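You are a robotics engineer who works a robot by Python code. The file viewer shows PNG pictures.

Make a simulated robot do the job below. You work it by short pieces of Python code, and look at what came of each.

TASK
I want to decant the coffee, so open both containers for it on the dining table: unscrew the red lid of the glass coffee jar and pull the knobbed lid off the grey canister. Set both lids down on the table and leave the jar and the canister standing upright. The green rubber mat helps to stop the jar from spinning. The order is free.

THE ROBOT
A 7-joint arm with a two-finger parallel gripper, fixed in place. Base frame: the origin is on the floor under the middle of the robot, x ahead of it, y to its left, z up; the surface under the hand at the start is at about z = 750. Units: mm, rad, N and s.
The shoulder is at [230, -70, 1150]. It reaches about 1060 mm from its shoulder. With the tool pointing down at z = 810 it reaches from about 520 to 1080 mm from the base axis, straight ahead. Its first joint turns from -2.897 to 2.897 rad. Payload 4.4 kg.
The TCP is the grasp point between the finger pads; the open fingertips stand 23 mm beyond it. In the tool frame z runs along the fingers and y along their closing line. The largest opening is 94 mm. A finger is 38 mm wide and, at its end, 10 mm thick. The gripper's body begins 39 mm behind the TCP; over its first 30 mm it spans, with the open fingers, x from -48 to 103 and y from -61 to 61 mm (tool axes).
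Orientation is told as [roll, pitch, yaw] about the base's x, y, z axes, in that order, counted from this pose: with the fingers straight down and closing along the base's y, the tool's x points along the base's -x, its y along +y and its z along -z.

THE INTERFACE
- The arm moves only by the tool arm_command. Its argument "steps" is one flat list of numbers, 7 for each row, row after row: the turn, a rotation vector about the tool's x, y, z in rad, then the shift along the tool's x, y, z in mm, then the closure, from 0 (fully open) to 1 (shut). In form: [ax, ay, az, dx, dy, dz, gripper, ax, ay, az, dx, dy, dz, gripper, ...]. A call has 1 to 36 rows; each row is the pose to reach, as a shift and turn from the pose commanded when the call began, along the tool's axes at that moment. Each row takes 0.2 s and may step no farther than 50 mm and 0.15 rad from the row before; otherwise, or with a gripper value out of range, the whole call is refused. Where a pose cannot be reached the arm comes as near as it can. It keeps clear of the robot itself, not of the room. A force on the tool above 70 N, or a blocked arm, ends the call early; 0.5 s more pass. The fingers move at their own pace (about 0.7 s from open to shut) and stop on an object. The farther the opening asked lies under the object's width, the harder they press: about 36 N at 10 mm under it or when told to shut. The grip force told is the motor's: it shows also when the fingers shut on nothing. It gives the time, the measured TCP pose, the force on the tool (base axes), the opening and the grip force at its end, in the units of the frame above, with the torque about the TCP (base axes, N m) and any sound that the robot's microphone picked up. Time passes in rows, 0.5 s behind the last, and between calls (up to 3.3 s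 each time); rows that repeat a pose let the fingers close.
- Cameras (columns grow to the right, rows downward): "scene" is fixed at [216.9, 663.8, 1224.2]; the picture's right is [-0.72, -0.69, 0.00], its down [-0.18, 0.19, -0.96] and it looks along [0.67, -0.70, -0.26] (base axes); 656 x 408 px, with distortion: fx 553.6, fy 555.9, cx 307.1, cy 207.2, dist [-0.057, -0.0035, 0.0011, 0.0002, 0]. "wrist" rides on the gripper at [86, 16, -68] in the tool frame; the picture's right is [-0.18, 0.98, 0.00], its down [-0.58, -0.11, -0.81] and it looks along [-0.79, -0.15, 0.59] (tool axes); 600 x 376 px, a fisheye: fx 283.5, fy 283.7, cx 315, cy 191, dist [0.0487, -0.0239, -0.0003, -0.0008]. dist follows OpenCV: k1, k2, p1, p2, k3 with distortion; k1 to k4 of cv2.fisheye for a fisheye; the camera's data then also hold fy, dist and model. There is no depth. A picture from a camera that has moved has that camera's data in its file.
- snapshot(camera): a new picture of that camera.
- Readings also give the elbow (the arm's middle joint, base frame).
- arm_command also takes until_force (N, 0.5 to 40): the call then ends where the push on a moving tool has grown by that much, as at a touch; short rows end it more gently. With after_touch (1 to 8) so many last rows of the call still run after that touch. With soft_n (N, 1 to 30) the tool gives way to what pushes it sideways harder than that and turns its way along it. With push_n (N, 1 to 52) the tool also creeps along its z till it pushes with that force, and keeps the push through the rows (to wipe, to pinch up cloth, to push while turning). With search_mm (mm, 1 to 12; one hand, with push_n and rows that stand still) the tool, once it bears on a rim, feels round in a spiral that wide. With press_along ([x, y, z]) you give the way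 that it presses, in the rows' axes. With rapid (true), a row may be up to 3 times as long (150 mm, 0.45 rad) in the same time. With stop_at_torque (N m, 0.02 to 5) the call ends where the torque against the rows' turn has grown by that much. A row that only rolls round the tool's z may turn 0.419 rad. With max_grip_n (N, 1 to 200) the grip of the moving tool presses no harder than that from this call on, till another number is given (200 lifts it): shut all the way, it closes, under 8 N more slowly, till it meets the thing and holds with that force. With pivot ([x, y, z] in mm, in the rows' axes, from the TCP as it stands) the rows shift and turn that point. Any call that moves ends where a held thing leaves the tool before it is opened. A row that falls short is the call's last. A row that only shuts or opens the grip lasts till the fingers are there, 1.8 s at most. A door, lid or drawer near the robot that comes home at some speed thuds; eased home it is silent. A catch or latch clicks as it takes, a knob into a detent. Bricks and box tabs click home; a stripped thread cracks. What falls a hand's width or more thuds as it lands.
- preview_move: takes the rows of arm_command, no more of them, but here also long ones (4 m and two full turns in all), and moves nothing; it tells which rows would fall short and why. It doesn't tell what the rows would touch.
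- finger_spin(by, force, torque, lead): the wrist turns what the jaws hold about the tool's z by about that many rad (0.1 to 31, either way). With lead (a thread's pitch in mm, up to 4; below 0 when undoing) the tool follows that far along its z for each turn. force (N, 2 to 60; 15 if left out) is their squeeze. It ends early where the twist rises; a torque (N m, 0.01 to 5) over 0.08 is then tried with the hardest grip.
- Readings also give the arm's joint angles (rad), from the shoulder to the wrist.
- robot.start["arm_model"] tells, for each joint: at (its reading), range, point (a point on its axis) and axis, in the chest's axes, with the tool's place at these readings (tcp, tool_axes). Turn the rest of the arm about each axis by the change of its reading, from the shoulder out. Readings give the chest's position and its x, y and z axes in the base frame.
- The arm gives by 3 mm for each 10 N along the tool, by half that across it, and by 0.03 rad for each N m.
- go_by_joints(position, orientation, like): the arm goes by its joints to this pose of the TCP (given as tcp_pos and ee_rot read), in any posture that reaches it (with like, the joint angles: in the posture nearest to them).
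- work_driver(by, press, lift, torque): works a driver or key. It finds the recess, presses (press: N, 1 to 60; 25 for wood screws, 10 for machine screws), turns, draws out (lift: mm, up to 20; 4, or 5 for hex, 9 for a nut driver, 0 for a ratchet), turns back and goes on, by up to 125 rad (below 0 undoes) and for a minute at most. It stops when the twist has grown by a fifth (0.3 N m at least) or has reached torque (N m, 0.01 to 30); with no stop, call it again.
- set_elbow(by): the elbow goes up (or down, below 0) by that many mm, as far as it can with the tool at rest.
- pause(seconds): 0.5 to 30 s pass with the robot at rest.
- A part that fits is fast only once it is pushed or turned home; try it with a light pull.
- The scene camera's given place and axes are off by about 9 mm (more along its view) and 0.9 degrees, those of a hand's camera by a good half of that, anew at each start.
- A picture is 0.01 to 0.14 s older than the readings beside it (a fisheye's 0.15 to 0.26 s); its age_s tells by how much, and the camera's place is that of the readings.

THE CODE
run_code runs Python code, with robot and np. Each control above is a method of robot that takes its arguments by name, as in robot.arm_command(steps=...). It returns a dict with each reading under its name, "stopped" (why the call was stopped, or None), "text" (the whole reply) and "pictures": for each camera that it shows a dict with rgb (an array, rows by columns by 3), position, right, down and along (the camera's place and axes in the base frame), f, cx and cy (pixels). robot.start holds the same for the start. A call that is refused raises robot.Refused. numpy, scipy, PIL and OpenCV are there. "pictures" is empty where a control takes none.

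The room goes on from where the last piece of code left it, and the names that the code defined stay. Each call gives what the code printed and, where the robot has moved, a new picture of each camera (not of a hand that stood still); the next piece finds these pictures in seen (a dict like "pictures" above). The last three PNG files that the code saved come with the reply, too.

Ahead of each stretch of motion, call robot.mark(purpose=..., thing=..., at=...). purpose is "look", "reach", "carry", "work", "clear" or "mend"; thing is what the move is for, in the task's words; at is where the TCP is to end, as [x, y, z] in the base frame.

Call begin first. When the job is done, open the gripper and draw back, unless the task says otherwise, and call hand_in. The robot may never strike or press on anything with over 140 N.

Request:
begin()

```text
The code runs in /workdir/runs/start0.
t: 0.0
tcp_pos: [483.3, 264.9, 1146.4]
ee_rot: [-0.001, 0.003, -0.001]
contact_force: [-0.2, 0.4, 0.3]
moment: [0.02, -0.02, 0.01]
grip_width: 93.8
grasp_force: 0.0
joint angles: [-0.927, 0.152, -0.002, 2.26, 0.0, 0.73, 0.923]
elbow: [298.0, 19.7, 1603.8]
chest position: [231.2, 0.2, 1149.1]
chest axes: [[1.0, 0.0, -0.001], [0.0, 1.0, -0.0002], [0.001, 0.0002, 1.0]]
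at 0 s; pictures: scene, wrist
```

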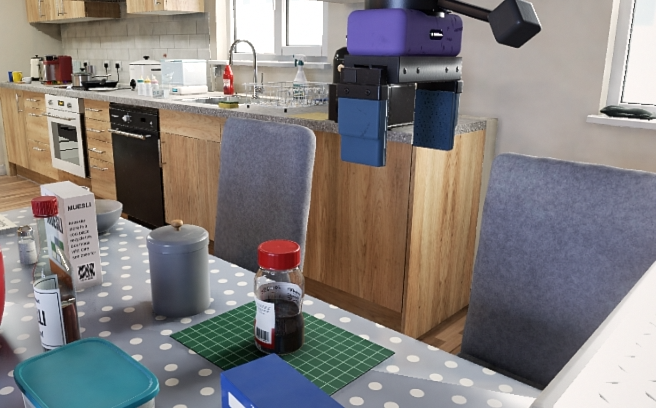

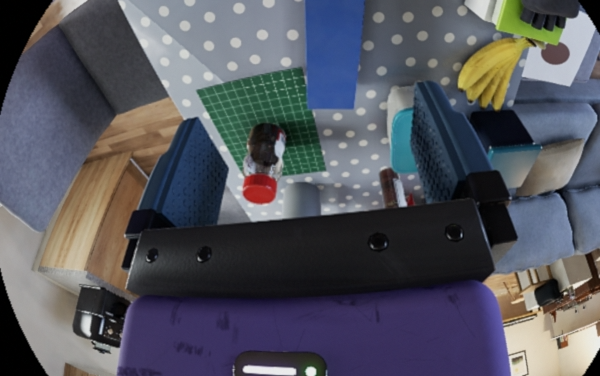

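```python
import cv2
from PIL import Image
S=robot.start
print(S.keys())
for k,v in S.items():
    if k!='pictures': print(k,v)
for c,p in S['pictures'].items():
    print(c,{k:v for k,v in p.items() if k!='rgb'})
def save(p,name,box=None,s=2):
    im=Image.fromarray(p['rgb'])
    if box: im=im.crop(box)
    im=im.resize((int(im.width*s),int(im.height*s)),Image.BICUBIC); im.save(name)
save(S['pictures']['scene'],'a.png',None,2.5)
save(S['pictures']['wrist'],'b.png',None,2.5)
save(S['pictures']['scene'],'c.png',(120,200,420,408),5)
```

```text
dict_keys(['stopped', 'text', 't', 'tcp_pos', 'ee_rot', 'contact_force', 'moment', 'grip_width', 'grasp_force', 'joint angles', 'elbow', 'chest position', 'chest axes', 'pictures', 'arm_model'])
stopped None
text t: 0.0
tcp_pos: [483.3, 264.9, 1146.4]
ee_rot: [-0.001, 0.003, -0.001]
contact_force: [-0.2, 0.4, 0.3]
moment: [0.02, -0.02, 0.01]
grip_width: 93.8
grasp_force: 0.0
joint angles: [-0.927, 0.152, -0.002, 2.26, 0.0, 0.73, 0.923]
elbow: [298.0, 19.7, 1603.8]
chest position: [231.2, 0.2, 1149.1]
chest axes: [[1.0, 0.0, -0.001], [0.0, 1.0, -0.0002], [0.001, 0.0002, 1.0]]
t 0.0
tcp_pos [483.3, 264.9, 1146.4]
ee_rot [-0.001, 0.003, -0.001]
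contact_force [-0.2, 0.4, 0.3]
moment [0.02, -0.02, 0.01]
grip_width 93.8
grasp_force 0.0
joint angles [-0.927, 0.152, -0.002, 2.26, 0.0, 0.73, 0.923]
elbow [298.0, 19.7, 1603.8]
chest position [231.2, 0.2, 1149.1]
chest axes [[1.0, 0.0, -0.001], [0.0, 1.0, -0.0002], [0.001, 0.0002, 1.0]]
arm_model {'at': [-0.9259, 0.15202, -0.00209, 2.25968, 0.00052, 0.7299, 0.92345], 'range': [[-2.86234, 2.86234], [-1.46608, 2.05949], [-2.56563, 2.56563], [0.03491, 2.56563], [-2.86234, 2.86234], [-2.00713, 2.00713], [-3.00197, 3.00197]], 'point': [[-1.0, -70.2, -159.5], [-1.2, -70.2, 0.5], [11.4, -53.3, 138.8], [65.7, 19.1, 455.3], [137.8, 114.4, 384.7], [251.1, 264.1, 175.2], [251.2, 264.1, 105.2]], 'axis': [[0.001, 0.0002, -1.0], [-0.7992, 0.6011, -0.0007], [0.09, 0.1208, 0.9886], [-0.798, 0.6027, -0.001], [0.4028, 0.5322, -0.7447], [-0.7977, 0.603, -0.0006], [0.0009, 0.0002, -1.0]], 'slides': [False, False, False, False, False, False, False], 'tcp': [251.3, 264.2, -1.8], 'tool_axes': [[-1.0, 0.0, -0.0009], [0.0, 1.0, 0.0002], [0.0009, 0.0002, -1.0]]}
scene {'position': array([ 216.9,  663.8, 1224.2]), 'right': array([-0.7225, -0.6914,  0.    ]), 'down': array([-0.1829,  0.1912, -0.9644]), 'along': array([ 0.6667, -0.6968, -0.2646]), 'f': 553.6, 'cx': 307.1, 'cy': 207.2, 'fy': 555.9, 'dist': array([-0.057 , -0.0035,  0.0011,  0.0002,  0.    ]), 'model': 'radial', 'age_s': 0.047}
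wrist {'position': array([ 399.9,  281.4, 1216.1]), 'right': array([ 1.834e-01,  9.830e-01, -1.000e-04]), 'down': array([ 0.5834, -0.1087,  0.8049]), 'along': array([ 0.7913, -0.1477, -0.5935]), 'f': 283.5, 'cx': 315.0, 'cy': 191.0, 'fy': 283.7, 'dist': array([ 0.0487, -0.0239, -0.0003, -0.0008]), 'model': 'fisheye', 'age_s': 0.174}
at 0 s; pictures: a.png, b.png, c.png
```

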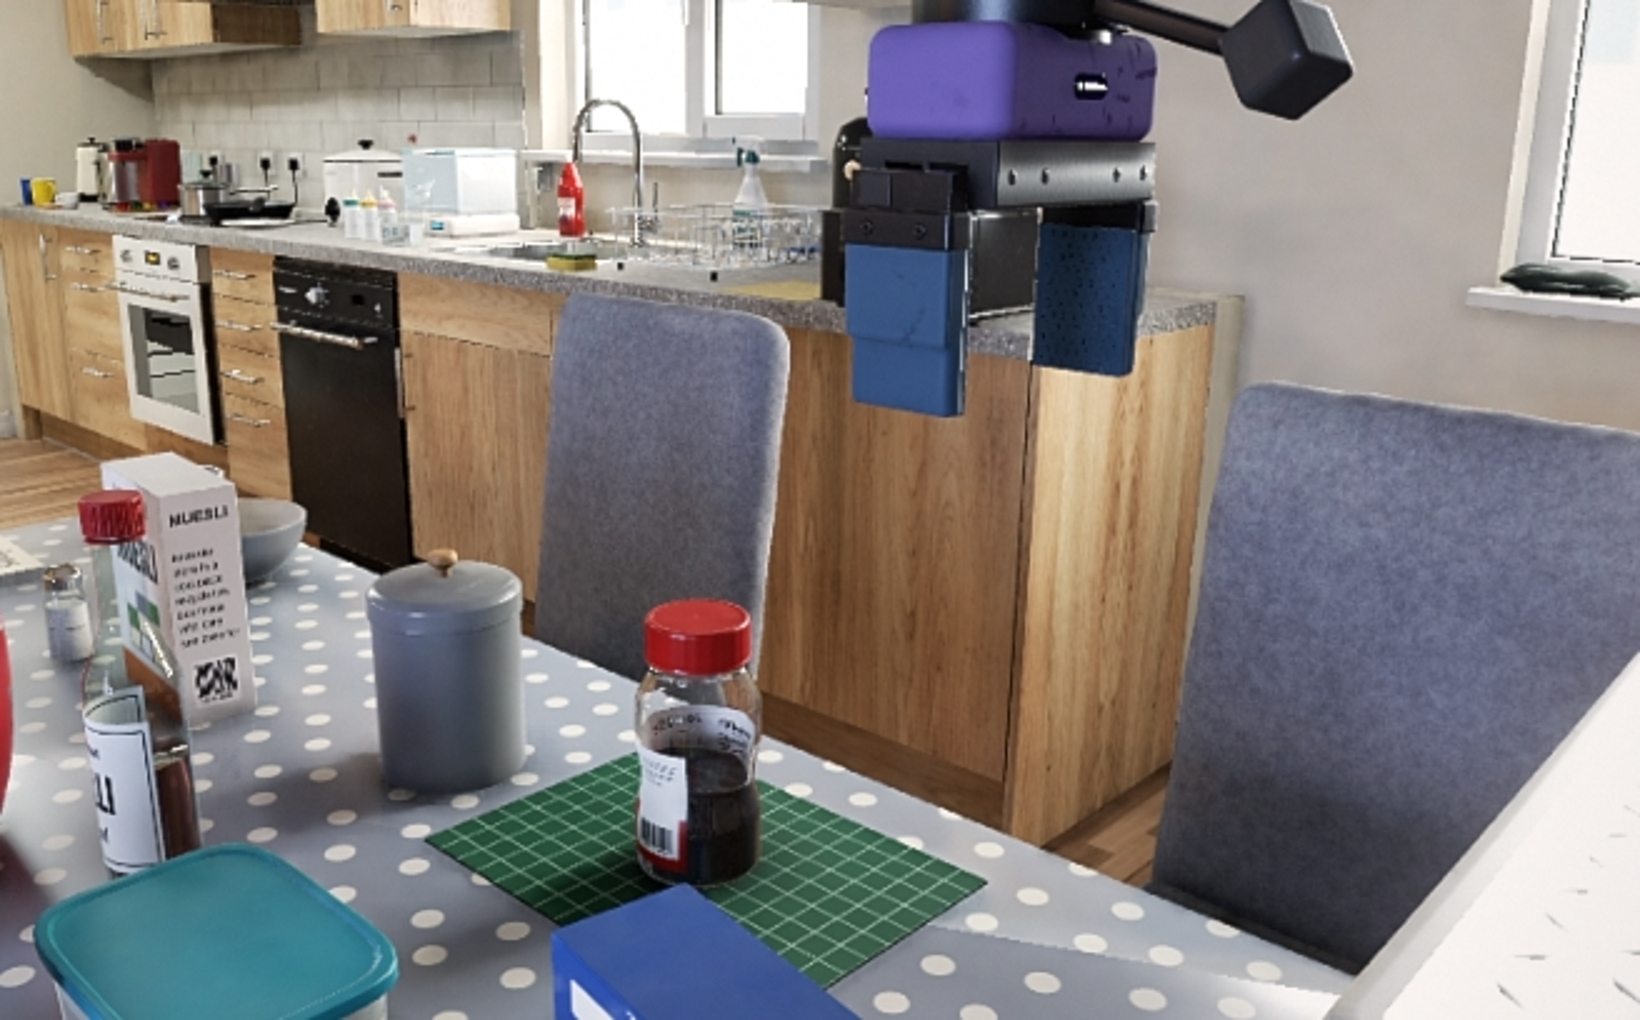

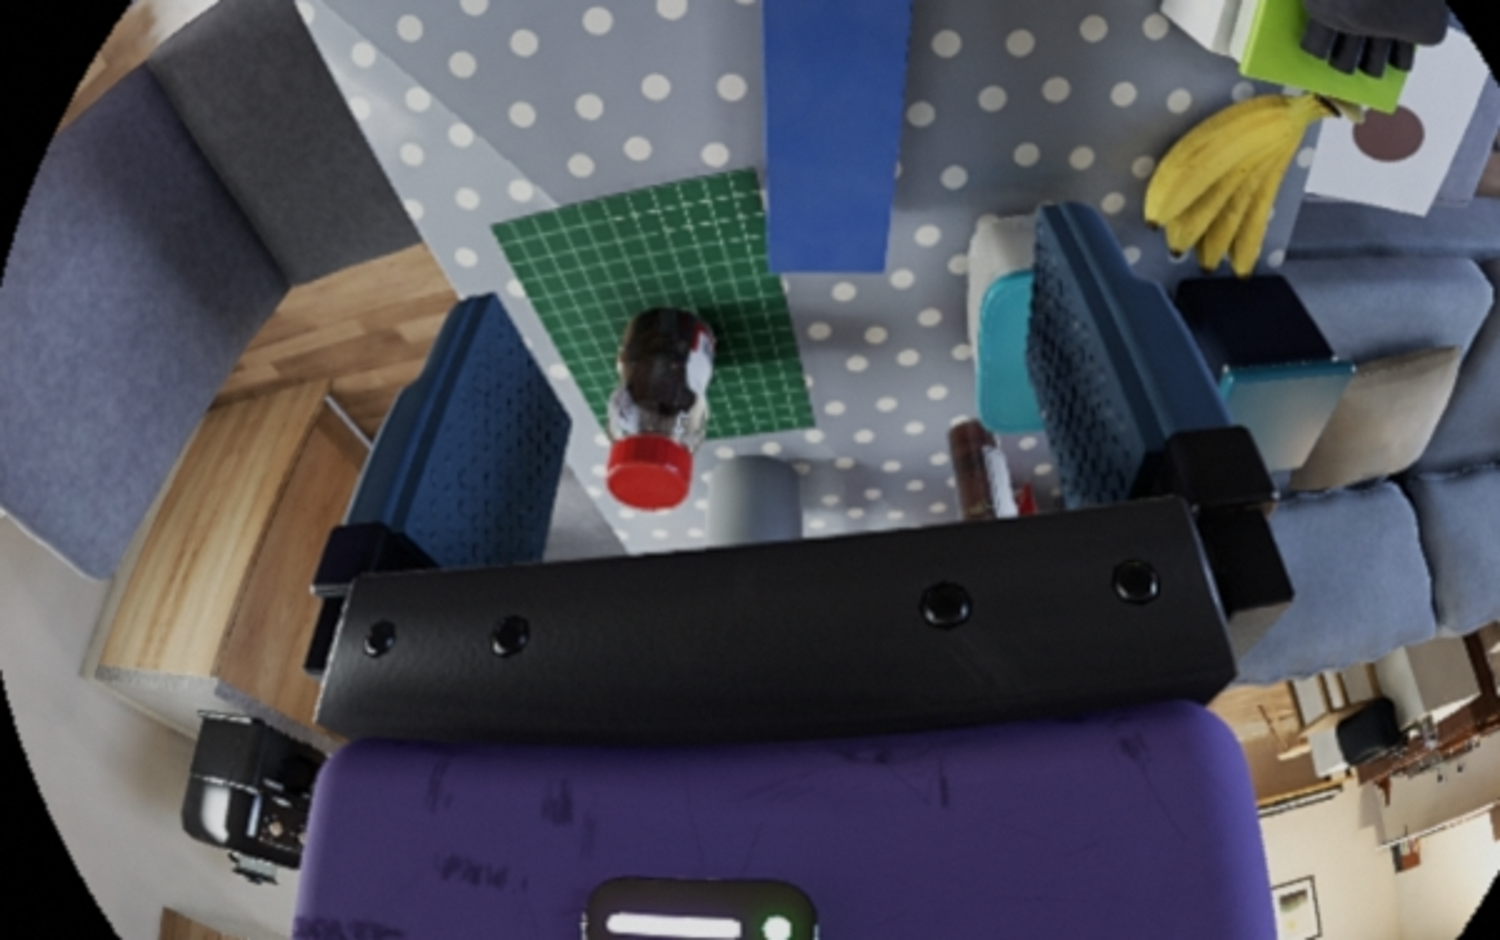

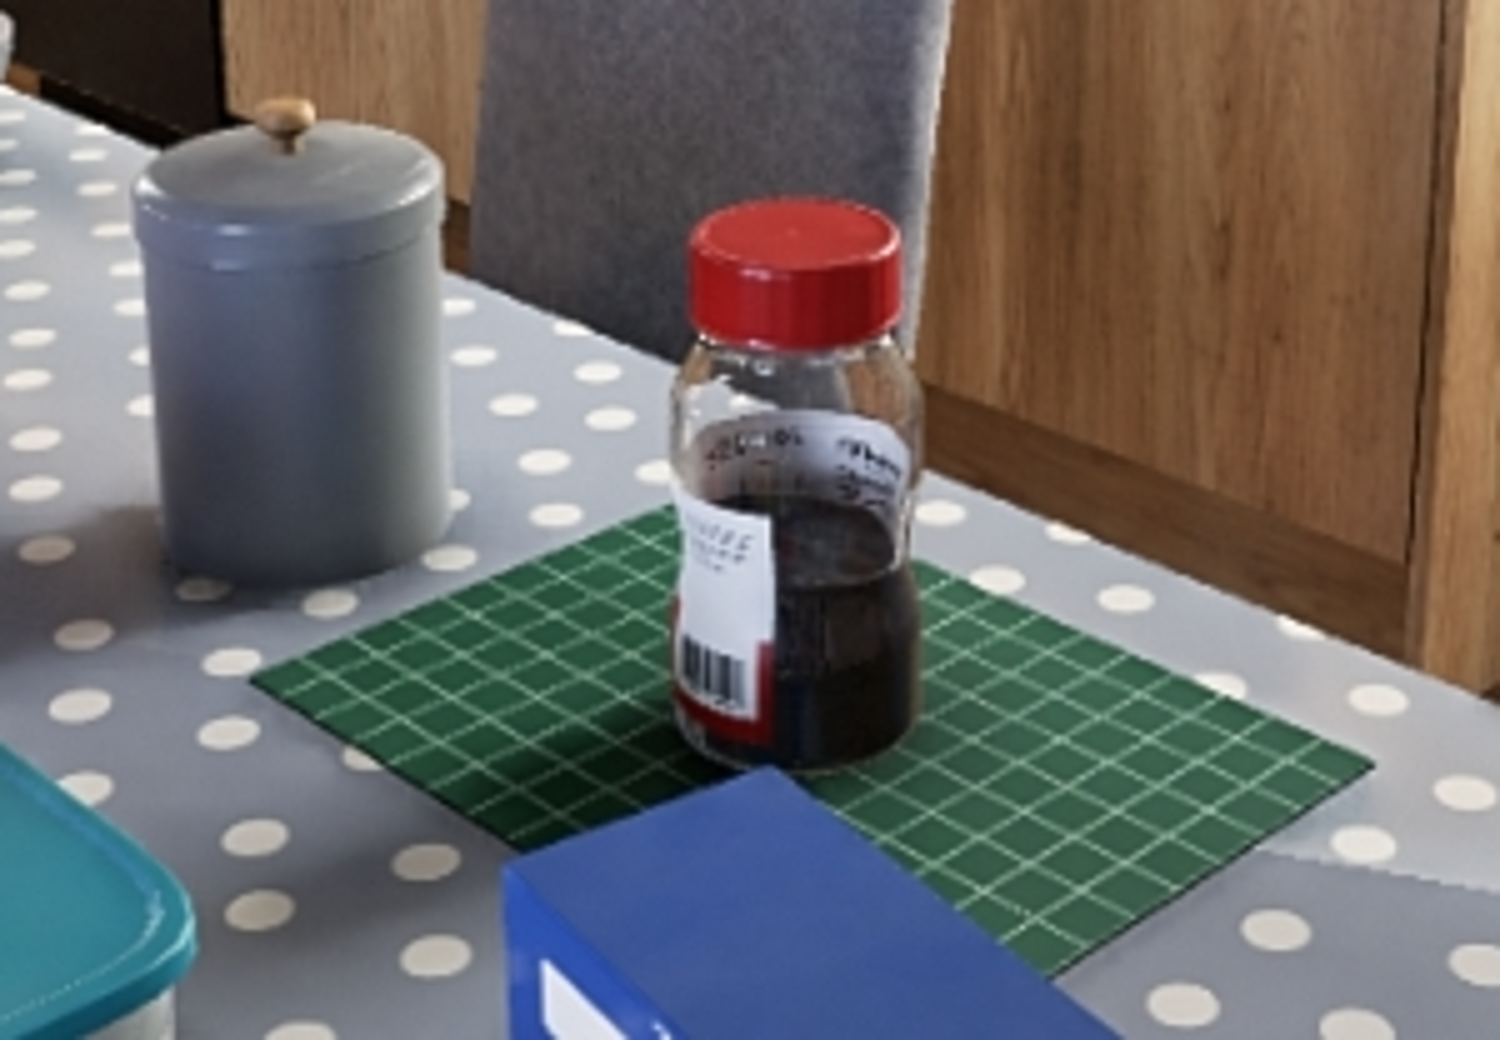

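```python
from scipy.spatial.transform import Rotation as Rot
from scipy.optimize import least_squares
np.set_printoptions(precision=2,suppress=True,linewidth=160)
def Kof(p): return np.array([[p['f'],0,p['cx']],[0,p['fy'],p['cy']],[0,0,1.]])
def Rc(p):
    M=np.array([p['right'],p['down'],p['along']],float).T
    U,_,Vt=np.linalg.svd(M); return U@Vt
def ray(p,uv):
    uv=np.array(uv,float).reshape(-1,1,2)
    if p['model']=='fisheye': n=cv2.fisheye.undistortPoints(uv,Kof(p),np.array(p['dist'],float))
    else: n=cv2.undistortPoints(uv,Kof(p),np.array(p['dist'],float))
    n=n.reshape(-1,2); d=np.c_[n,np.ones(len(n))]@Rc(p).T
    d/=np.linalg.norm(d,axis=1,keepdims=True)
    return d if len(d)>1 else d[0]
def proj(p,X):
    X=np.array(X,float).reshape(-1,3); c=(X-p['position'])@Rc(p)
    if p['model']=='fisheye':
        r=np.hypot(c[:,0],c[:,1]); th=np.arctan2(r,c[:,2]); k=p['dist']
        td=th*(1+k[0]*th**2+k[1]*th**4+k[2]*th**6+k[3]*th**8)
        uv=np.c_[p['f']*td*c[:,0]/r+p['cx'],p['fy']*td*c[:,1]/r+p['cy']]
    else:
        uv=cv2.projectPoints(c,np.zeros(3),np.zeros(3),Kof(p),np.array(p['dist'],float))[0].reshape(-1,2)
    return uv if len(uv)>1 else uv[0]
def onz(p,uv,z):
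    d=ray(p,uv); 
    if d.ndim==1: return p['position']+d*(z-p['position'][2])/d[2]
    return p['position']+d*((z-p['position'][2])/d[:,2])[:,None]
def tri(obs):
    A=np.zeros((3,3));b=np.zeros(3)
    for p,uv in obs:
        d=ray(p,uv);M=np.eye(3)-np.outer(d,d);A+=M;b+=M@p['position']
    X=np.linalg.solve(A,b)
    return X,[round(float(np.linalg.norm(np.cross(ray(p,uv),X-p['position']))),1) for p,uv in obs]
sc0=S['pictures']['scene'];w0=S['pictures']['wrist']
def cs(x,y,box=(120,200),s=5): return (box[0]+(x+.5)/s-.5,box[1]+(y+.5)/s-.5)
def cw(x,y): return cs(x,y,(0,0),2.5)
print('mat corner far-left',tri([(sc0,cs(250,680)),(w0,cw(815,428))]))
print('mat corner near-right',tri([(sc0,cs(1376,765)),(w0,cw(492,225))]))
print('lid top',tri([(sc0,cs(795,232)),(w0,cw(648,485))]))
print('blue box corner',tri([(sc0,cs(770,765)),(w0,cw(770,272))]),tri([(sc0,cs(505,866)),(w0,cw(884,272))]))
print('can base front',onz(sc0,cs(310,585),750),'l',onz(sc0,cs(165,535),750),'r',onz(sc0,cs(452,510),750))
print('jar base front',onz(sc0,cs(797,775),752),'l',onz(sc0,cs(675,715),752),'r',onz(sc0,cs(920,710),752))
save(w0,'b.png',(180,50,400,230),7)
```

```text
mat corner far-left (array([952.22, 213.7 , 760.81]), [16.0, 16.0])
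mat corner near-right (array([635.01,  20.6 , 785.04]), [8.6, 8.6])
lid top (array([783.95, 117.17, 937.5 ]), [15.0, 15.0])
blue box corner (array([686.17, 222.42, 844.7 ]), [11.8, 11.8]) (array([703.91, 296.24, 839.1 ]), [12.2, 12.2])
can base front [1045.26  141.41  750.  ] l [1122.86  156.81  750.  ] r [1060.36   63.8   750.  ]
jar base front [810.26 110.49 752.  ] l [869.   112.27 752.  ] r [810.98  51.66 752.  ]
at 0 s; pictures: b.png
```

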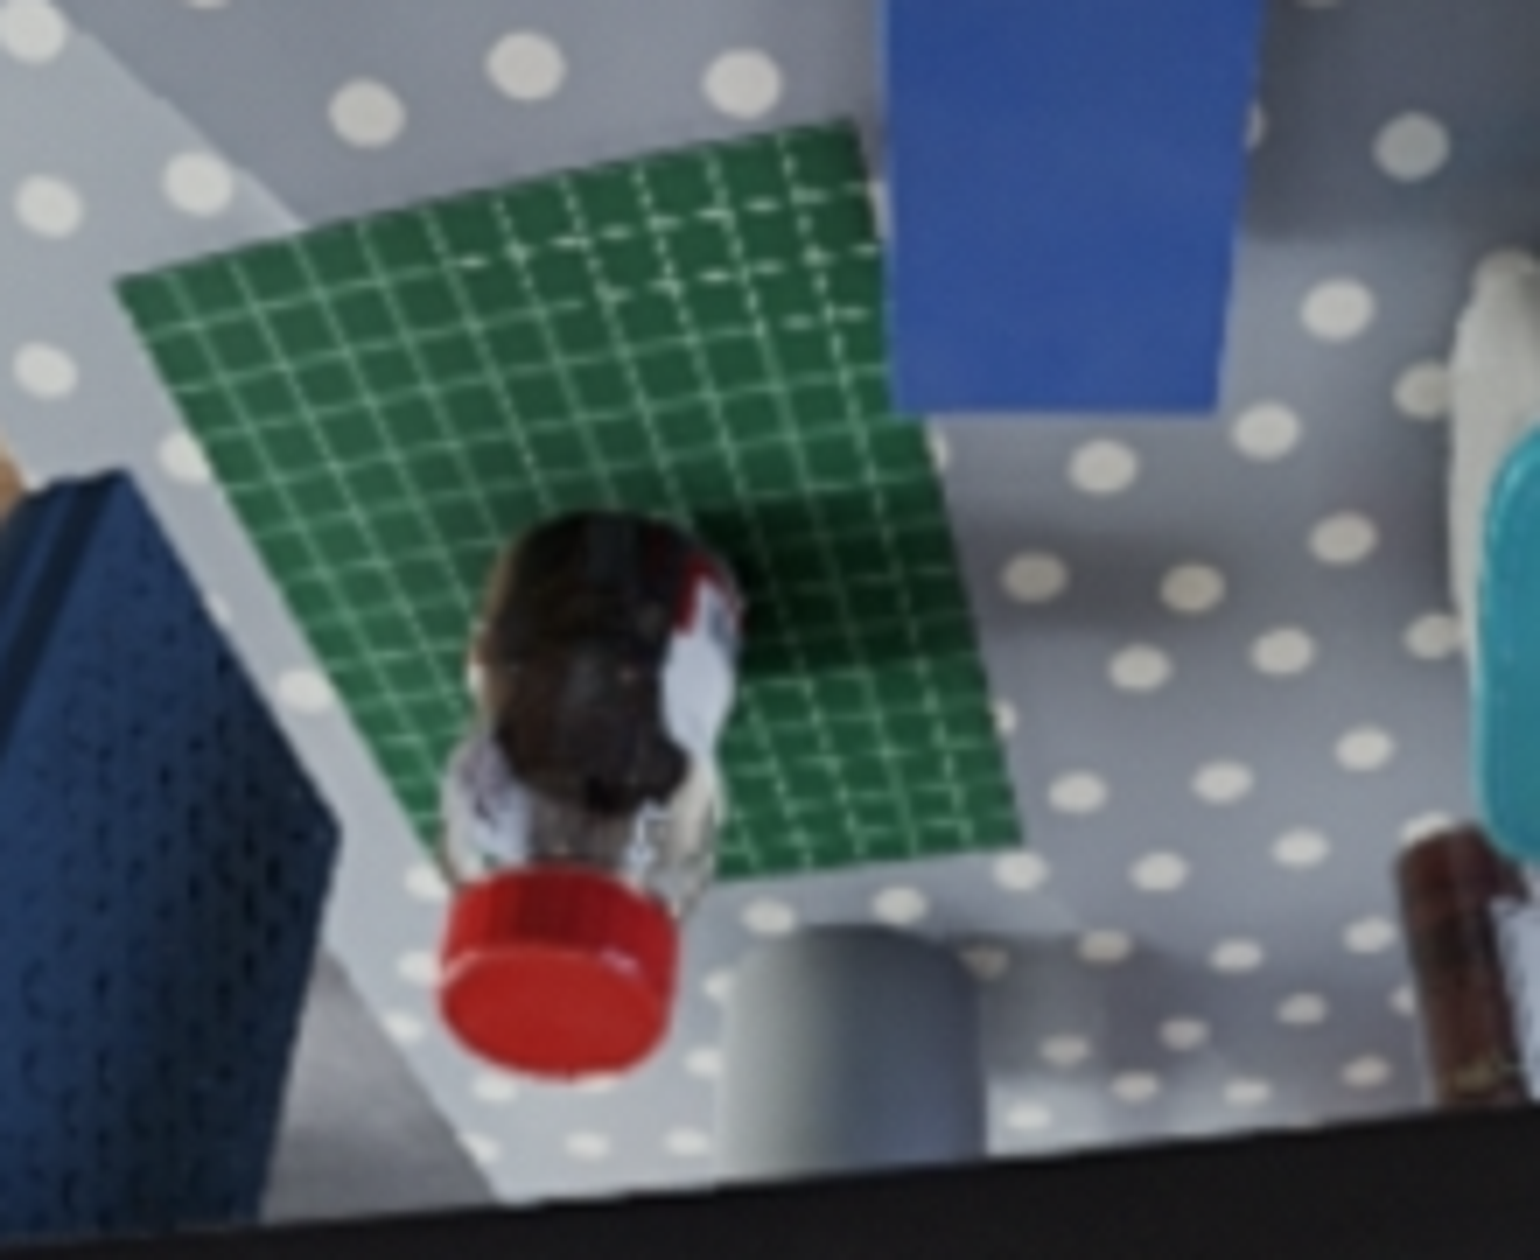

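```python
def ortho(p,z=750,xr=(400,1300),yr=(-150,650),res=1.0,grid=True):
    xs=np.arange(xr[1],xr[0],-res); ys=np.arange(yr[1],yr[0],-res)
    XX,YY=np.meshgrid(xs,ys,indexing='ij')
    P=np.c_[XX.ravel(),YY.ravel(),np.full(XX.size,z)]
    c=(P-p['position'])@Rc(p)
    if p['model']=='fisheye': uv=proj(p,P)
    else:
        x=c[:,0]/c[:,2];y=c[:,1]/c[:,2];r2=x*x+y*y;k=p['dist']
        f=1+k[0]*r2+k[1]*r2*r2
        xd=x*f+2*k[2]*x*y+k[3]*(r2+2*x*x); yd=y*f+k[2]*(r2+2*y*y)+2*k[3]*x*y
        uv=np.c_[p['f']*xd+p['cx'],p['fy']*yd+p['cy']]; uv[(r2>1)|(c[:,2]<0)]=-10
    uv=uv.reshape(len(xs),len(ys),2).astype(np.float32)
    im=cv2.remap(p['rgb'],uv[...,0],uv[...,1],cv2.INTER_CUBIC)
    if grid:
        for x in range((xr[0]//100+1)*100,xr[1],100):
            r=int((xr[1]-x)/res); cv2.line(im,(0,r),(im.shape[1],r),(255,255,0),1); cv2.putText(im,str(x),(2,r-2),0,.45,(255,255,0),1)
        for y in range((yr[0]//100+1)*100,yr[1],100):
            c_=int((yr[1]-y)/res); cv2.line(im,(c_,0),(c_,im.shape[0]),(255,255,0),1); cv2.putText(im,str(y),(c_+2,12),0,.45,(255,255,0),1)
    return im
Image.fromarray(np.hstack([ortho(sc0),ortho(w0)])).save('a.png')
save(sc0,'c.png',(320,0,560,180),6)
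```

```text
at 0 s; pictures: a.png, c.png
```

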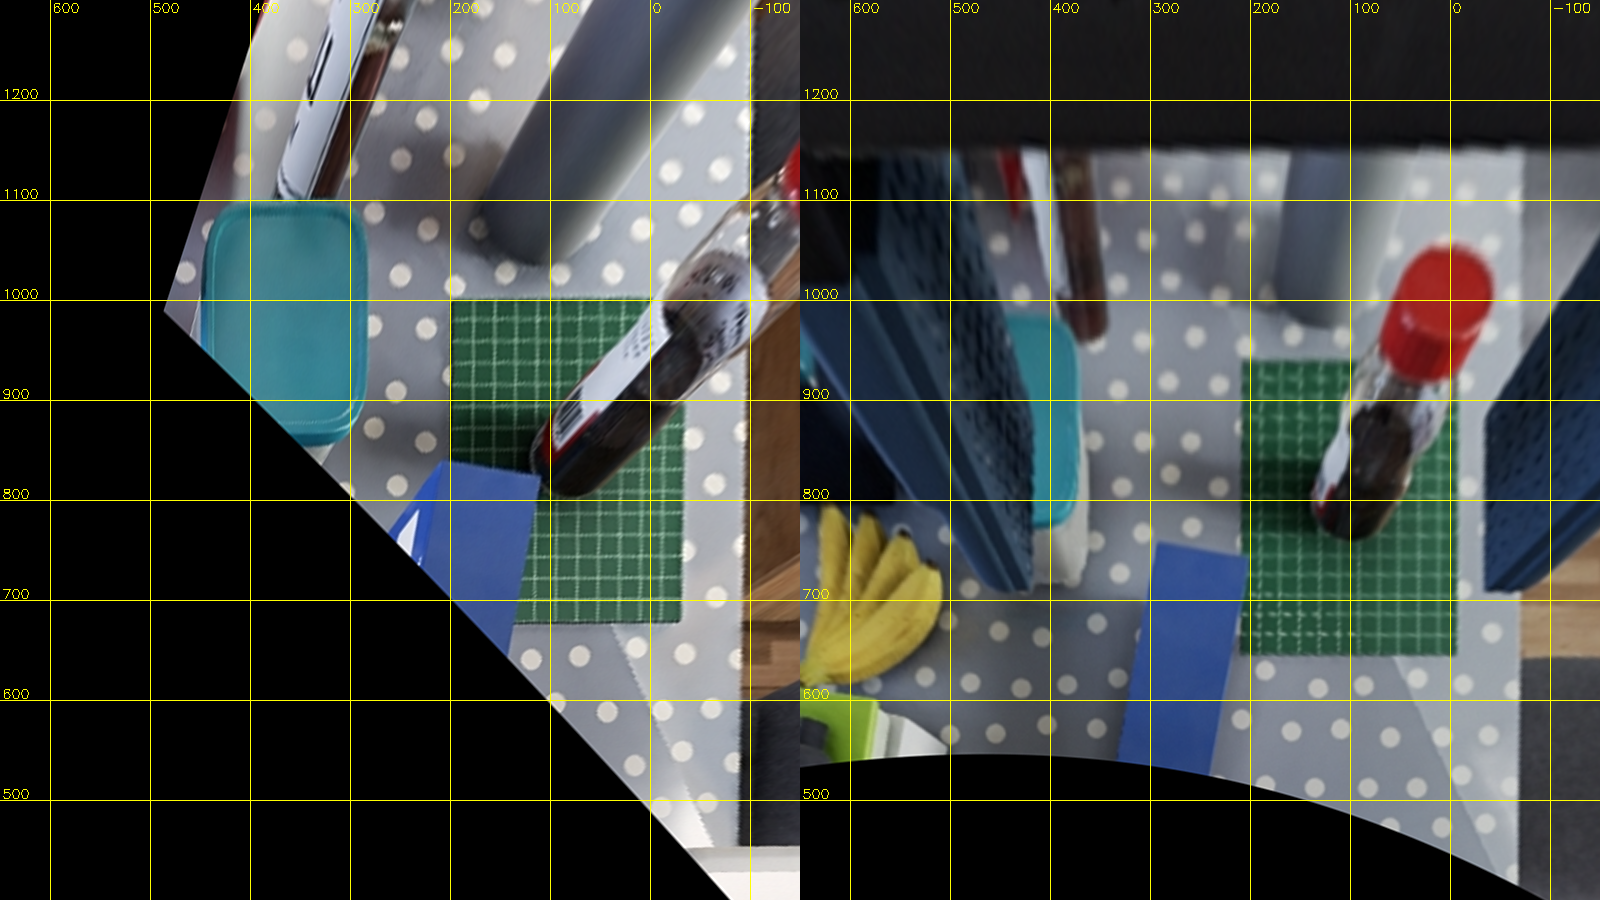

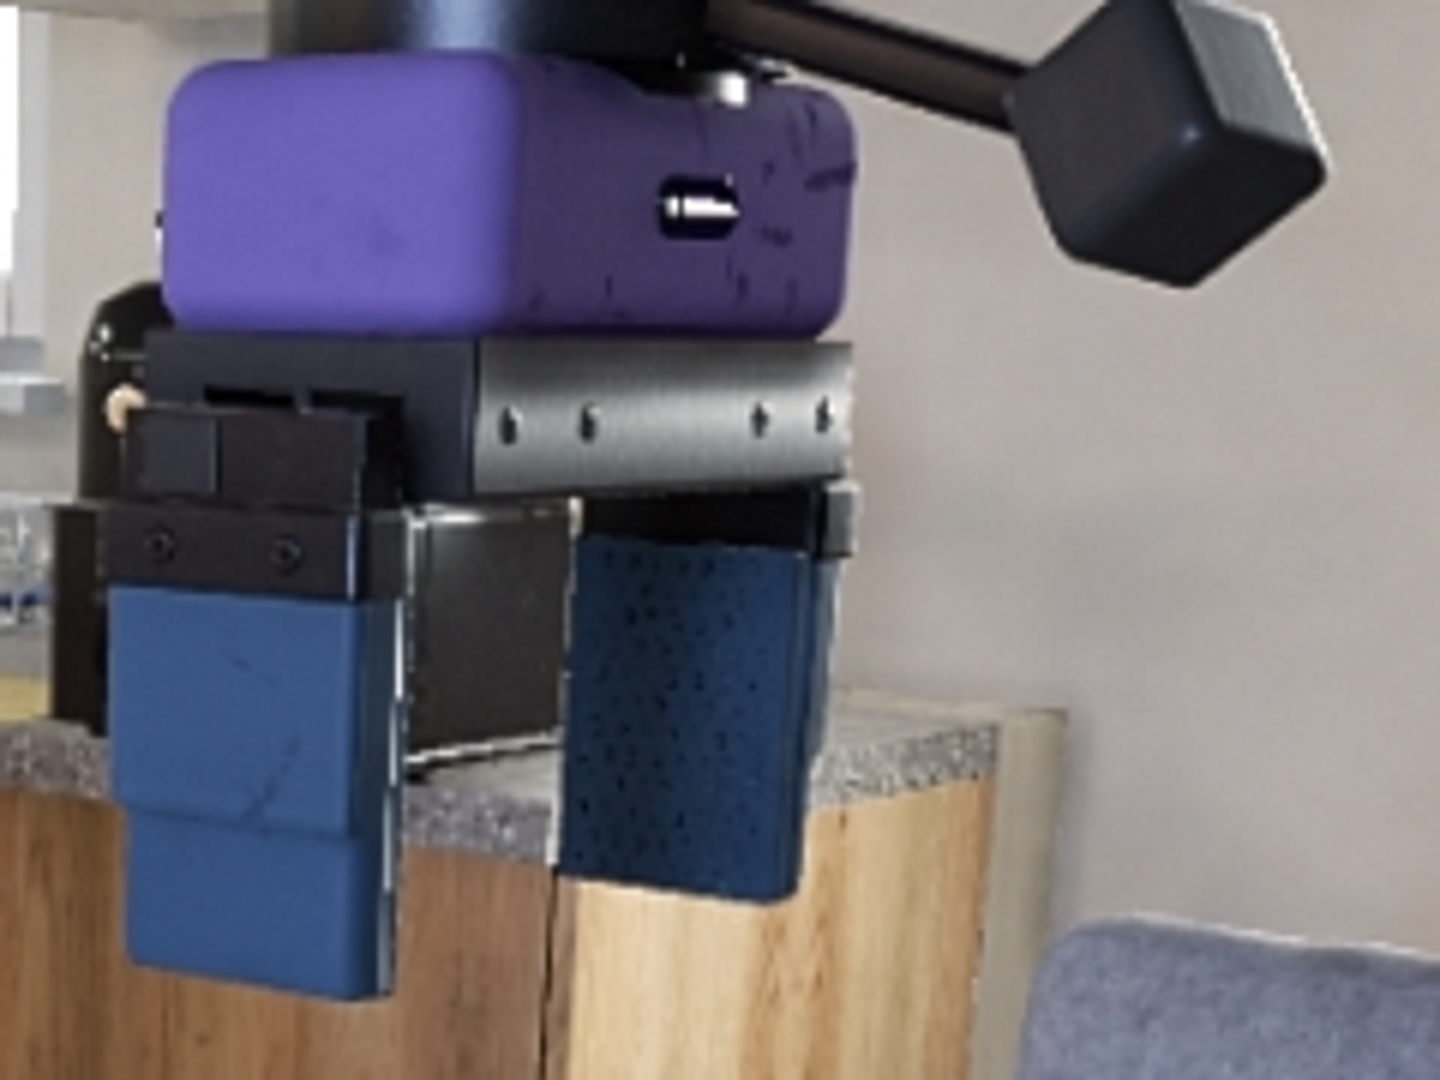

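```python
from scipy import ndimage as ndi
def dots(p,z=750,xr=(400,1300),yr=(-150,650)):
    im=ortho(p,z,xr,yr,1.0,False).astype(float)
    g=im[...,0]
    dog=ndi.gaussian_filter(g,4)-ndi.gaussian_filter(g,10)
    mx=(dog==ndi.maximum_filter(dog,25))&(dog>8)
    out=[]
    yy,xx=np.mgrid[-17:18,-17:18]; rr=np.hypot(xx,yy)
    for r,c in zip(*np.nonzero(mx)):
        if r<18 or c<18 or r>=g.shape[0]-18 or c>=g.shape[1]-18: continue
        w=g[r-17:r+18,c-17:c+18]; ring=w[(rr>14)&(rr<17)]; core=w[rr<5]
        con=core.mean()-ring.mean()
        if con<18 or ring.std()>0.2*con or core.std()>0.2*con: continue
        m=np.clip((w-ring.mean())/con-0.3,0,0.4)*(rr<16)
        X=[xr[1]-(r+(m*yy).sum()/m.sum()),yr[1]-(c+(m*xx).sum()/m.sum()),z]
        out.append(X)
    out=np.array(out); return out,proj(p,out)
Ds,us=dots(sc0);Dw,uw=dots(w0)
print(len(Ds),len(Dw))
Hh=cv2.getPerspectiveTransform(np.float32([[1003,199],[677,-31],[1003,-35],[677,202]]),np.float32([[940,208],[644,-6],[942,-8],[645,210]]))
for it in range(3):
    m=cv2.perspectiveTransform(Ds[None,:,:2],Hh)[0]
    d=np.linalg.norm(m[:,None]-Dw[None,:,:2],axis=2); j=d.argmin(1); ok=d.min(1)<(10 if it==0 else 5)
    Hh,_=cv2.findHomography(Ds[ok,:2],Dw[j[ok],:2],0)
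    print(ok.sum(),d.min(1)[ok].mean())
Ms=us[ok];Mw=uw[j[ok]]
print(Dw[j[ok],:2].round())
R0=np.diag([-1.,1,-1])
def Rtool(rpy): return Rot.from_euler('xyz',rpy).as_matrix()@R0
def overlay(p,pts,name,box,s,lines=None):
    im=Image.fromarray(p['rgb']).crop(box); im=np.array(im.resize((int(im.width*s),int(im.height*s)),Image.BICUBIC))
    f=lambda uv:((np.atleast_2d(uv)-np.array(box[:2])+.5)*s-.5)
    if pts is not None and len(pts):
        for q in f(proj(p,pts)): cv2.circle(im,(int(round(q[0])),int(round(q[1]))),3,(255,255,0),-1)
    for L in (lines or []):
        cv2.polylines(im,[np.round(f(proj(p,L))).astype(np.int32)],False,(0,255,255),1,cv2.LINE_AA)
    Image.fromarray(im).save(name)
fp=np.array([[x,y,23] for x in(-19,19) for y in (-57,-47,47,57)],float)
FP=fp@Rtool(S['ee_rot']).T+S['tcp_pos']
overlay(sc0,FP,'a.png',(320,60,480,190),9)
overlay(w0,FP,'b.png',(100,50,540,300),3.5)
```

```text
25 50
15 3.6843097894172483
15 0.5019221413907134
15 0.5019221413907134
[[1106.  -15.]
 [1069.  255.]
 [1054.  -39.]
 [1019.  280.]
 [ 963.  255.]
 [ 915.  231.]
 [ 859.  259.]
 [ 826.  280.]
 [ 813.  232.]
 [ 773.  258.]
 [ 668.  -42.]
 [ 616.  -13.]
 [ 615.   87.]
 [ 565.  -38.]
 [ 563.   60.]]
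at 0 s; pictures: a.png, b.png
```

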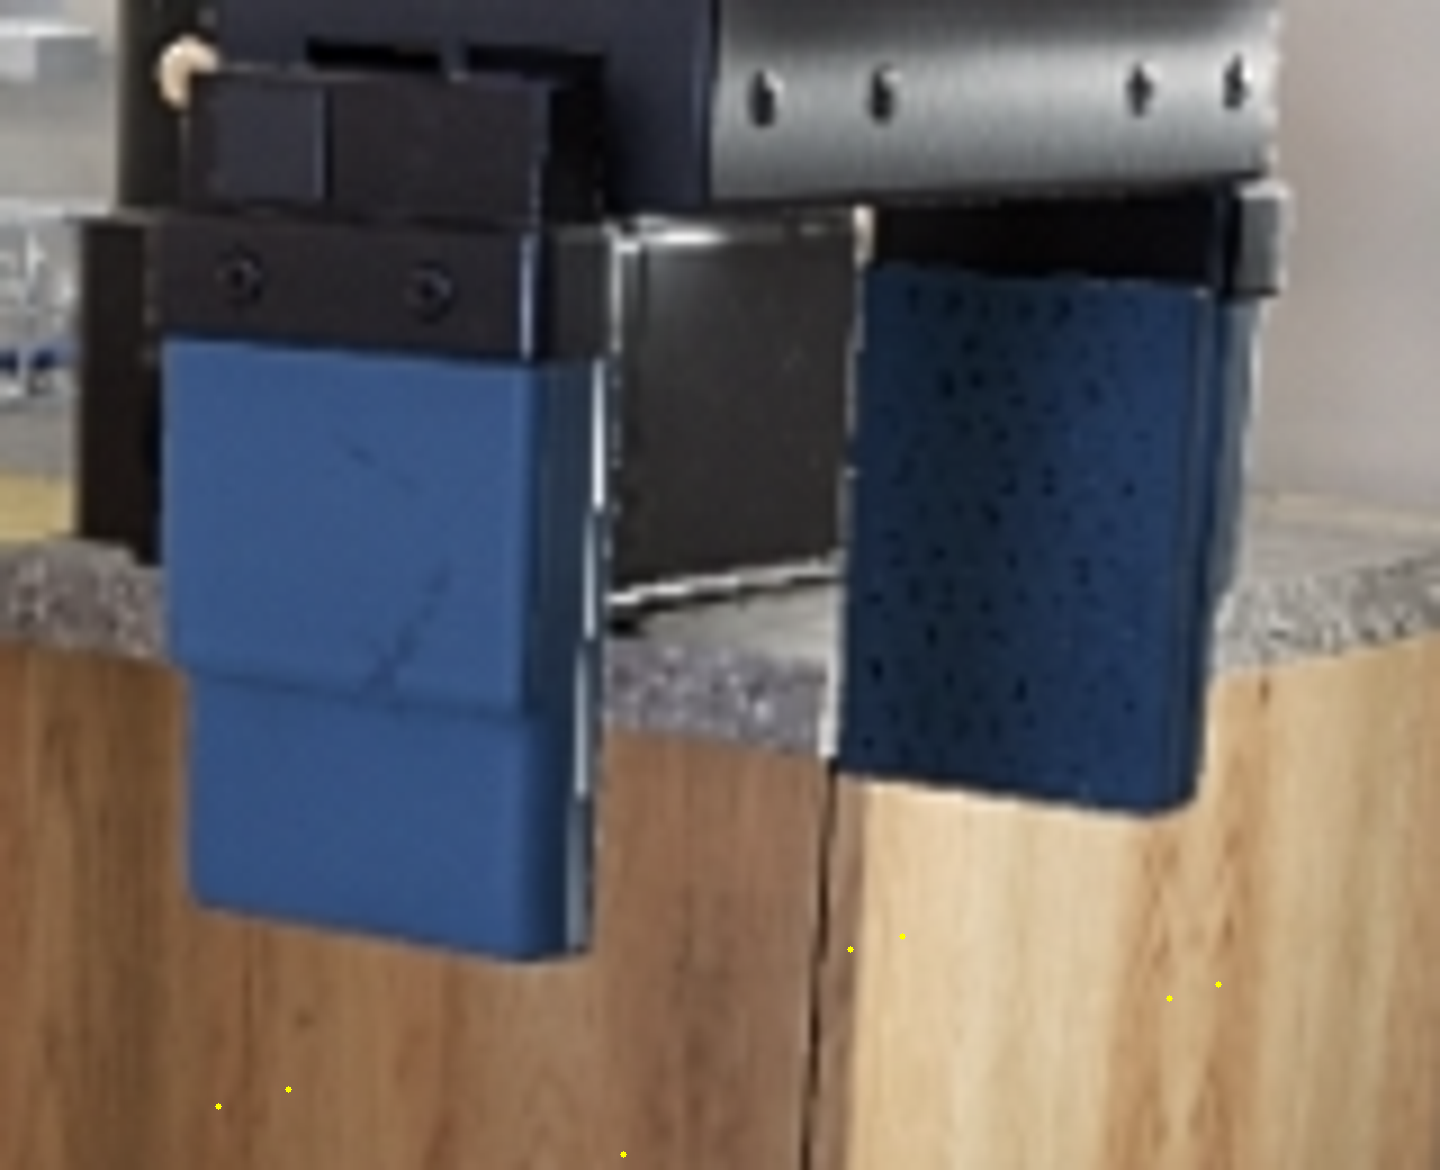

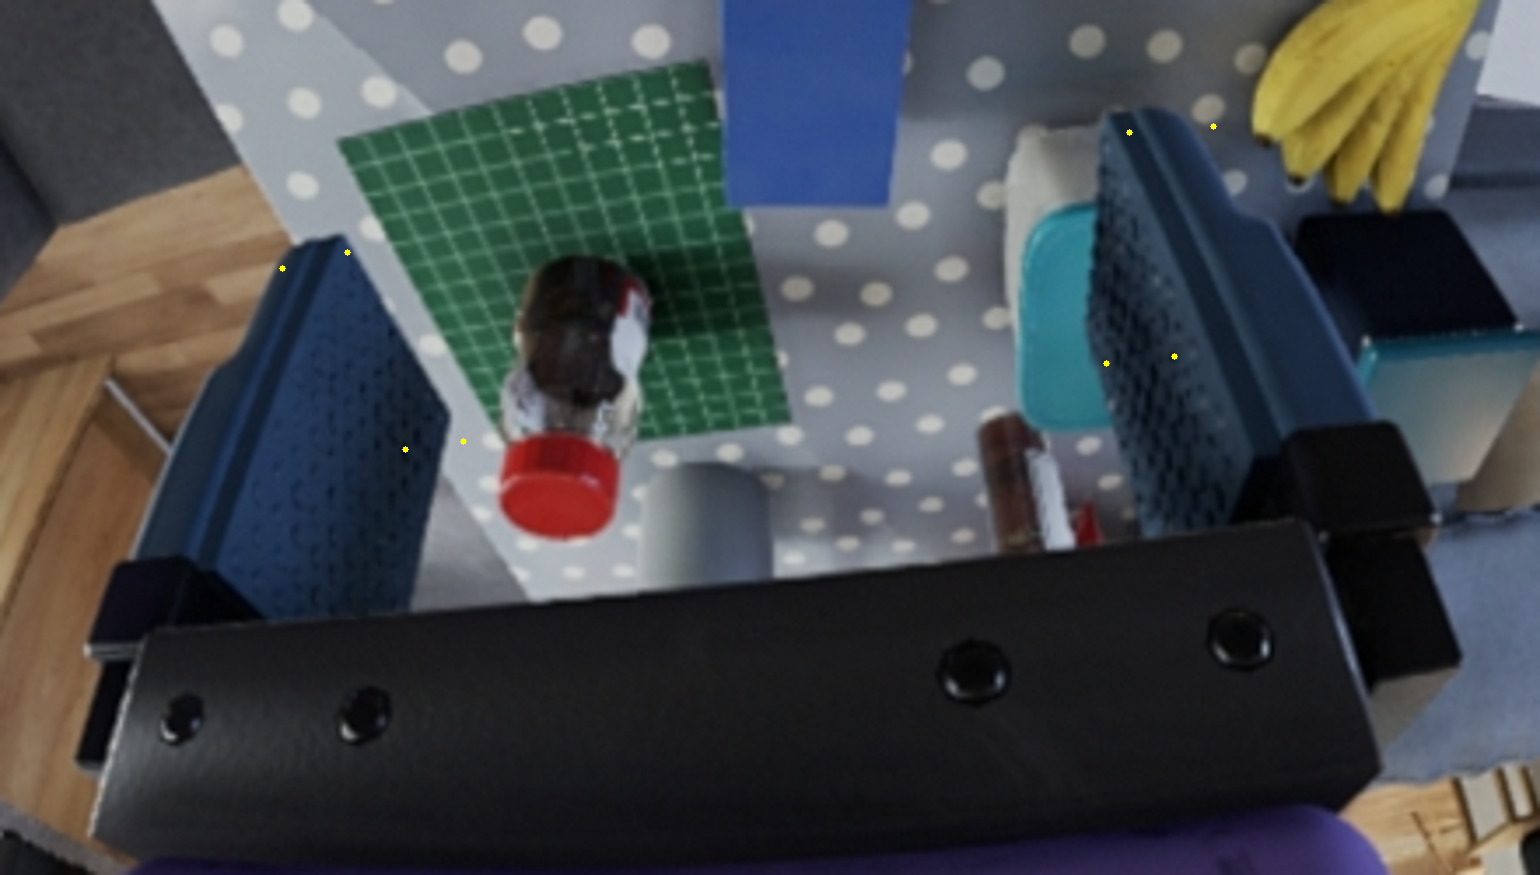

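```python
Rt0=Rtool(S['ee_rot']);T0=np.array(S['tcp_pos'])
print('cam in tool',Rt0.T@(w0['position']-T0)); print(Rt0.T@Rc(w0))
def adj(p,x):
    q=dict(p);R=Rc(p);q['position']=p['position']+R@x[3:6];R=R@Rot.from_rotvec(x[:3]).as_matrix()
    q['right'],q['down'],q['along']=R.T; return q
fs=[((-19,57,23),(192,905)),((19,57,23),(528,964)),((19,47,23),(590,950)),((-19,-47,23),(835,770)),((19,-47,23),(1160,818)),((19,-57,23),(1200,803))]
fw=[((19,-47,23),(342,236)),((-19,-47,23),(450,415)),((19,47,23),(1104,113)),((-19,47,23),(1088,325))]
FsX=np.array([a for a,b in fs],float)@Rt0.T+T0; Fsu=np.array([cs(*b,(320,60),9) for a,b in fs])
FwX=np.array([a for a,b in fw],float)@Rt0.T+T0; Fwu=np.array([cs(*b,(100,50),3.5) for a,b in fw])
c7=lambda x,y:cs(x,y,(180,50),7)
free=[(cs(250,680),c7(1026,845)),(cs(1376,765),c7(110,281)),(cs(795,232),c7(555,1012)),(cs(770,765),c7(893,412)),(cs(505,866),c7(1217,412)),
 (cs(765,97,(320,60),9),cs(1240,638,(100,50),3.5)),(cs(883,94,(320,60),9),cs(975,672,(100,50),3.5)),(cs(1143,88,(320,60),9),cs(364,715,(100,50),3.5)),(cs(1237,83,(320,60),9),cs(182,718,(100,50),3.5))]
def res(x):
    s=adj(sc0,x[:6]);w=adj(w0,x[6:12]);z=x[12]
    r=[(proj(w,onz(s,Ms,z))-Mw).ravel()/0.3,(proj(s,FsX)-Fsu).ravel()/1.0,(proj(w,FwX)-Fwu).ravel()/2.0]
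    for a,b in free:
        X,_=tri([(s,a),(w,b)]); 
        da=np.linalg.norm(X-s['position'])/s['f'];db=np.linalg.norm(X-w['position'])/w['f']
        n=np.cross(ray(s,a),ray(w,b));n/=np.linalg.norm(n)
        r.append([n@(s['position']-w['position'])/np.hypot(da,db)/0.7])
    r+= [x[:3]/0.016,x[3:6]/np.array([6,6,9]),x[6:9]/0.008,x[9:12]/3.5,[(z-750)/5]]
    return np.concatenate(r)
sol=least_squares(res,np.r_[np.zeros(12),750],x_scale=np.r_[[.01]*3,[5]*3,[.01]*3,[5]*3,5])
x=sol.x;print(np.degrees(x[:3]),x[3:6],np.degrees(x[6:9]),x[9:12],x[12],sol.cost);print(sol.fun)
print('sd',np.sqrt(np.diag(np.linalg.inv(sol.jac.T@sol.jac)))*np.r_[[57.3]*3,[1]*3,[57.3]*3,[1]*4])
XS=x[:6].copy();XW=x[6:12].copy();ZT=x[12]
s=adj(sc0,XS);w=adj(w0,XW)
print('cam in tool',Rt0.T@(w['position']-T0))
for a,b in free: print(tri([(s,a),(w,b)]))
Image.fromarray(np.hstack([ortho(s,ZT),ortho(w,ZT)])).save('a.png')
```

```text
cam in tool [ 83.63  16.35 -69.47]
[[-0.18 -0.58 -0.79]
 [ 0.98 -0.11 -0.15]
 [-0.   -0.81  0.59]]
[-0.62  0.59 -0.4 ] [-0.14 12.71 13.7 ] [-0.32  0.34  0.07] [ 1.16  3.46 -3.49] 748.7538746055411 13.307372577253847
[ 0.89 -0.56  0.03 -0.78 -0.56  0.86 -0.31  0.8   0.35 -0.02 -0.03  0.21  0.11 -0.06 -0.25  0.17  0.15 -0.12 -0.07  0.31  0.46  0.06  0.08 -0.27 -0.08 -0.01
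 -0.19  0.08 -0.49 -0.49 -1.1  -0.18  0.21  0.21  1.08 -0.1  -0.63 -0.19 -0.43 -0.32  0.71  0.    0.28 -1.13  0.91 -0.   -0.43 -0.71 -0.7   1.53 -0.53  0.06
  0.49  0.37 -0.52  0.51  0.16 -0.34  0.11 -0.68  0.64 -0.44 -0.02  2.12  1.52 -0.69  0.75  0.16  0.33  0.99 -1.   -0.25]
sd [0.17 0.27 0.14 2.12 1.4  3.16 0.23 0.27 0.22 0.81 0.63 0.9  2.86]
cam in tool [ 84.17  17.63 -74.32]
(array([950.19, 213.16, 750.79]), [0.6, 0.6])
(array([651.29,  -6.09, 749.41]), [0.1, 0.1])
(array([798.6 , 105.43, 918.77]), [0.4, 0.4])
(array([692.37, 217.51, 827.6 ]), [0.3, 0.3])
(array([704.93, 295.69, 827.98]), [0.4, 0.4])
(array([ 457.24,  304.09, 1193.96]), [0.1, 0.1])
(array([ 457.15,  286.51, 1194.01]), [0.0, 0.0])
(array([ 456.8 ,  243.82, 1194.03]), [0.1, 0.1])
(array([ 456.72,  226.46, 1194.13]), [0.0, 0.0])
at 0 s; pictures: a.png
```

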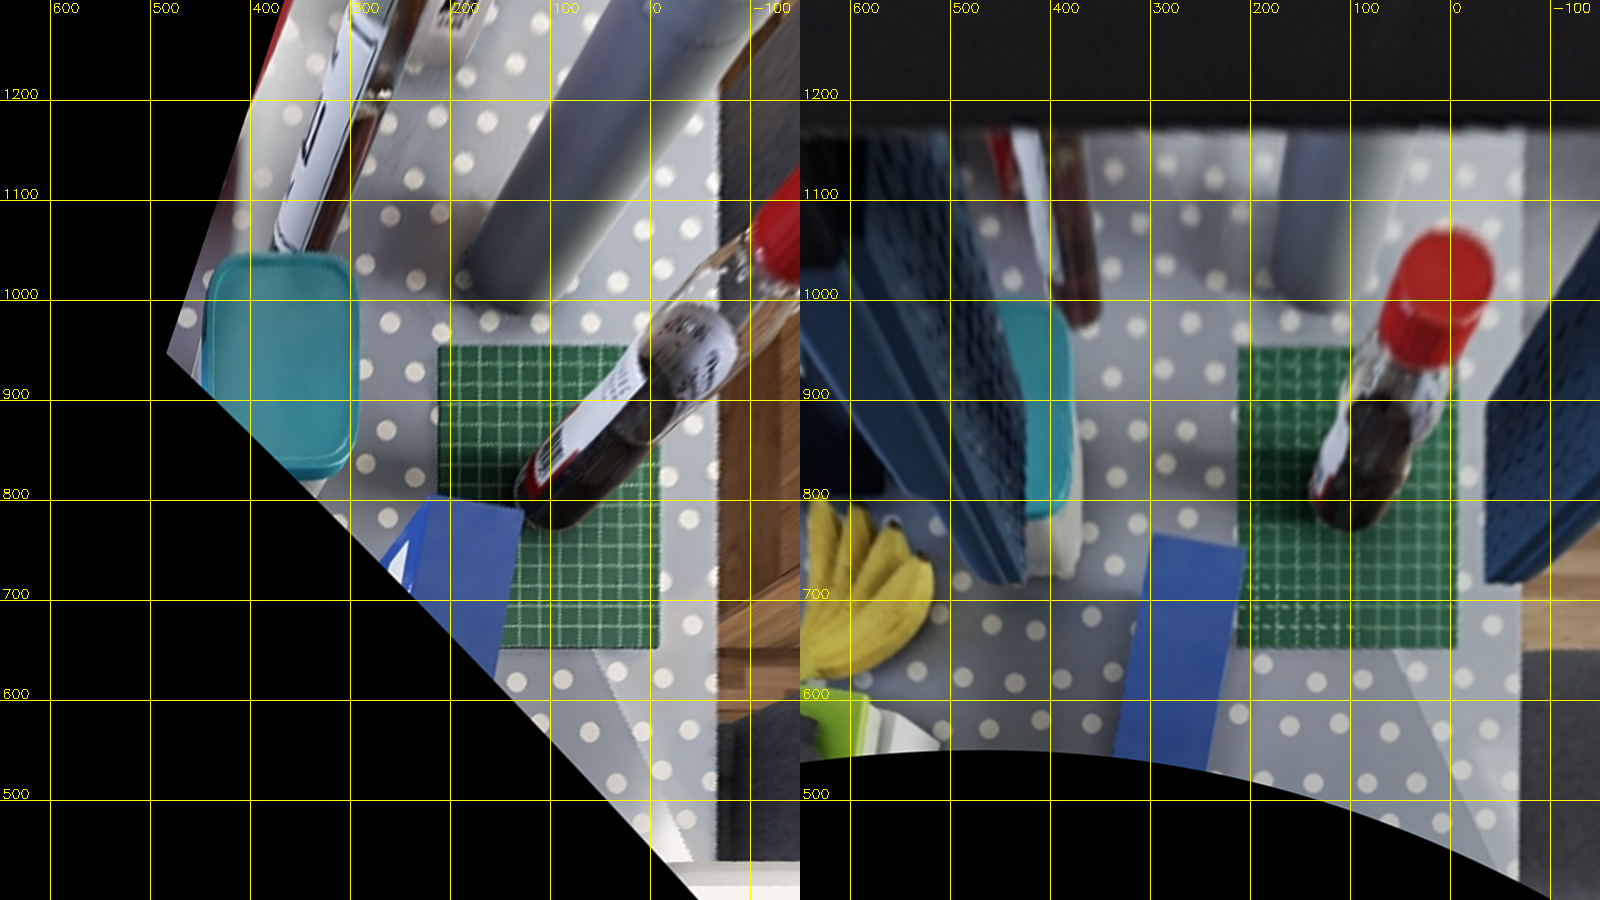

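```python
def circ(c,r,z,n=72):
    t=np.linspace(0,2*np.pi,n+1);return np.c_[c[0]+r*np.cos(t),c[1]+r*np.sin(t),np.full(n+1,z)]
def at_axis(p,uv,c):
    d=ray(p,uv);o=p['position'];t=((np.array(c[:2])-o[:2])@d[:2])/(d[:2]@d[:2]);X=o+t*d
    return X[2],np.cross(d[:2]/np.linalg.norm(d[:2]),X[:2]-c[:2])
J=np.array([799.5,104.5]);C=np.array([1037,133.])
for n,q in dict(lidL=(690,238),lidR=(901,232),top=(795,232),lidLb=(690,318),lidRb=(901,312),jl=(672,690),jr=(922,680)).items(): print(n,np.array(at_axis(s,cs(*q),J)))
for n,q in dict(kL=(257,112),kR=(316,112),ktop=(286,97),kbase=(288,150),lidL=(133,185),lidR=(443,172),lidLb=(136,228),lidRb=(445,215),bl=(163,535),br=(452,510)).items(): print(n,np.array(at_axis(s,cs(*q),C)))
L=[circ(J,31,918),circ(J,31,893),circ(J,37,756),circ(C,53,749),circ(C,55,887),circ(C,55,870),circ(C,10,912)]
overlay(s,None,'a.png',(135,205,325,365),8,L)
overlay(w,None,'b.png',(220,110,340,225),10,L)
```

```text
lidL [917.43  32.34]
lidR [918.8  -32.05]
top [918.61   0.34]
lidLb [891.42  32.75]
lidRb [892.72 -32.2 ]
jl [764.51  40.6 ]
jr [766.65 -39.66]
kL [910.73   6.85]
kR [909.41 -13.75]
ktop [915.61  -3.55]
kbase [895.84  -3.18]
lidL [887.51  51.34]
lidR [884.79 -57.7 ]
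lidLb [871.42  51.42]
lidRb [868.35 -57.77]
bl [751.75  50.27]
br [751.32 -55.59]
at 0 s; pictures: a.png, b.png
```

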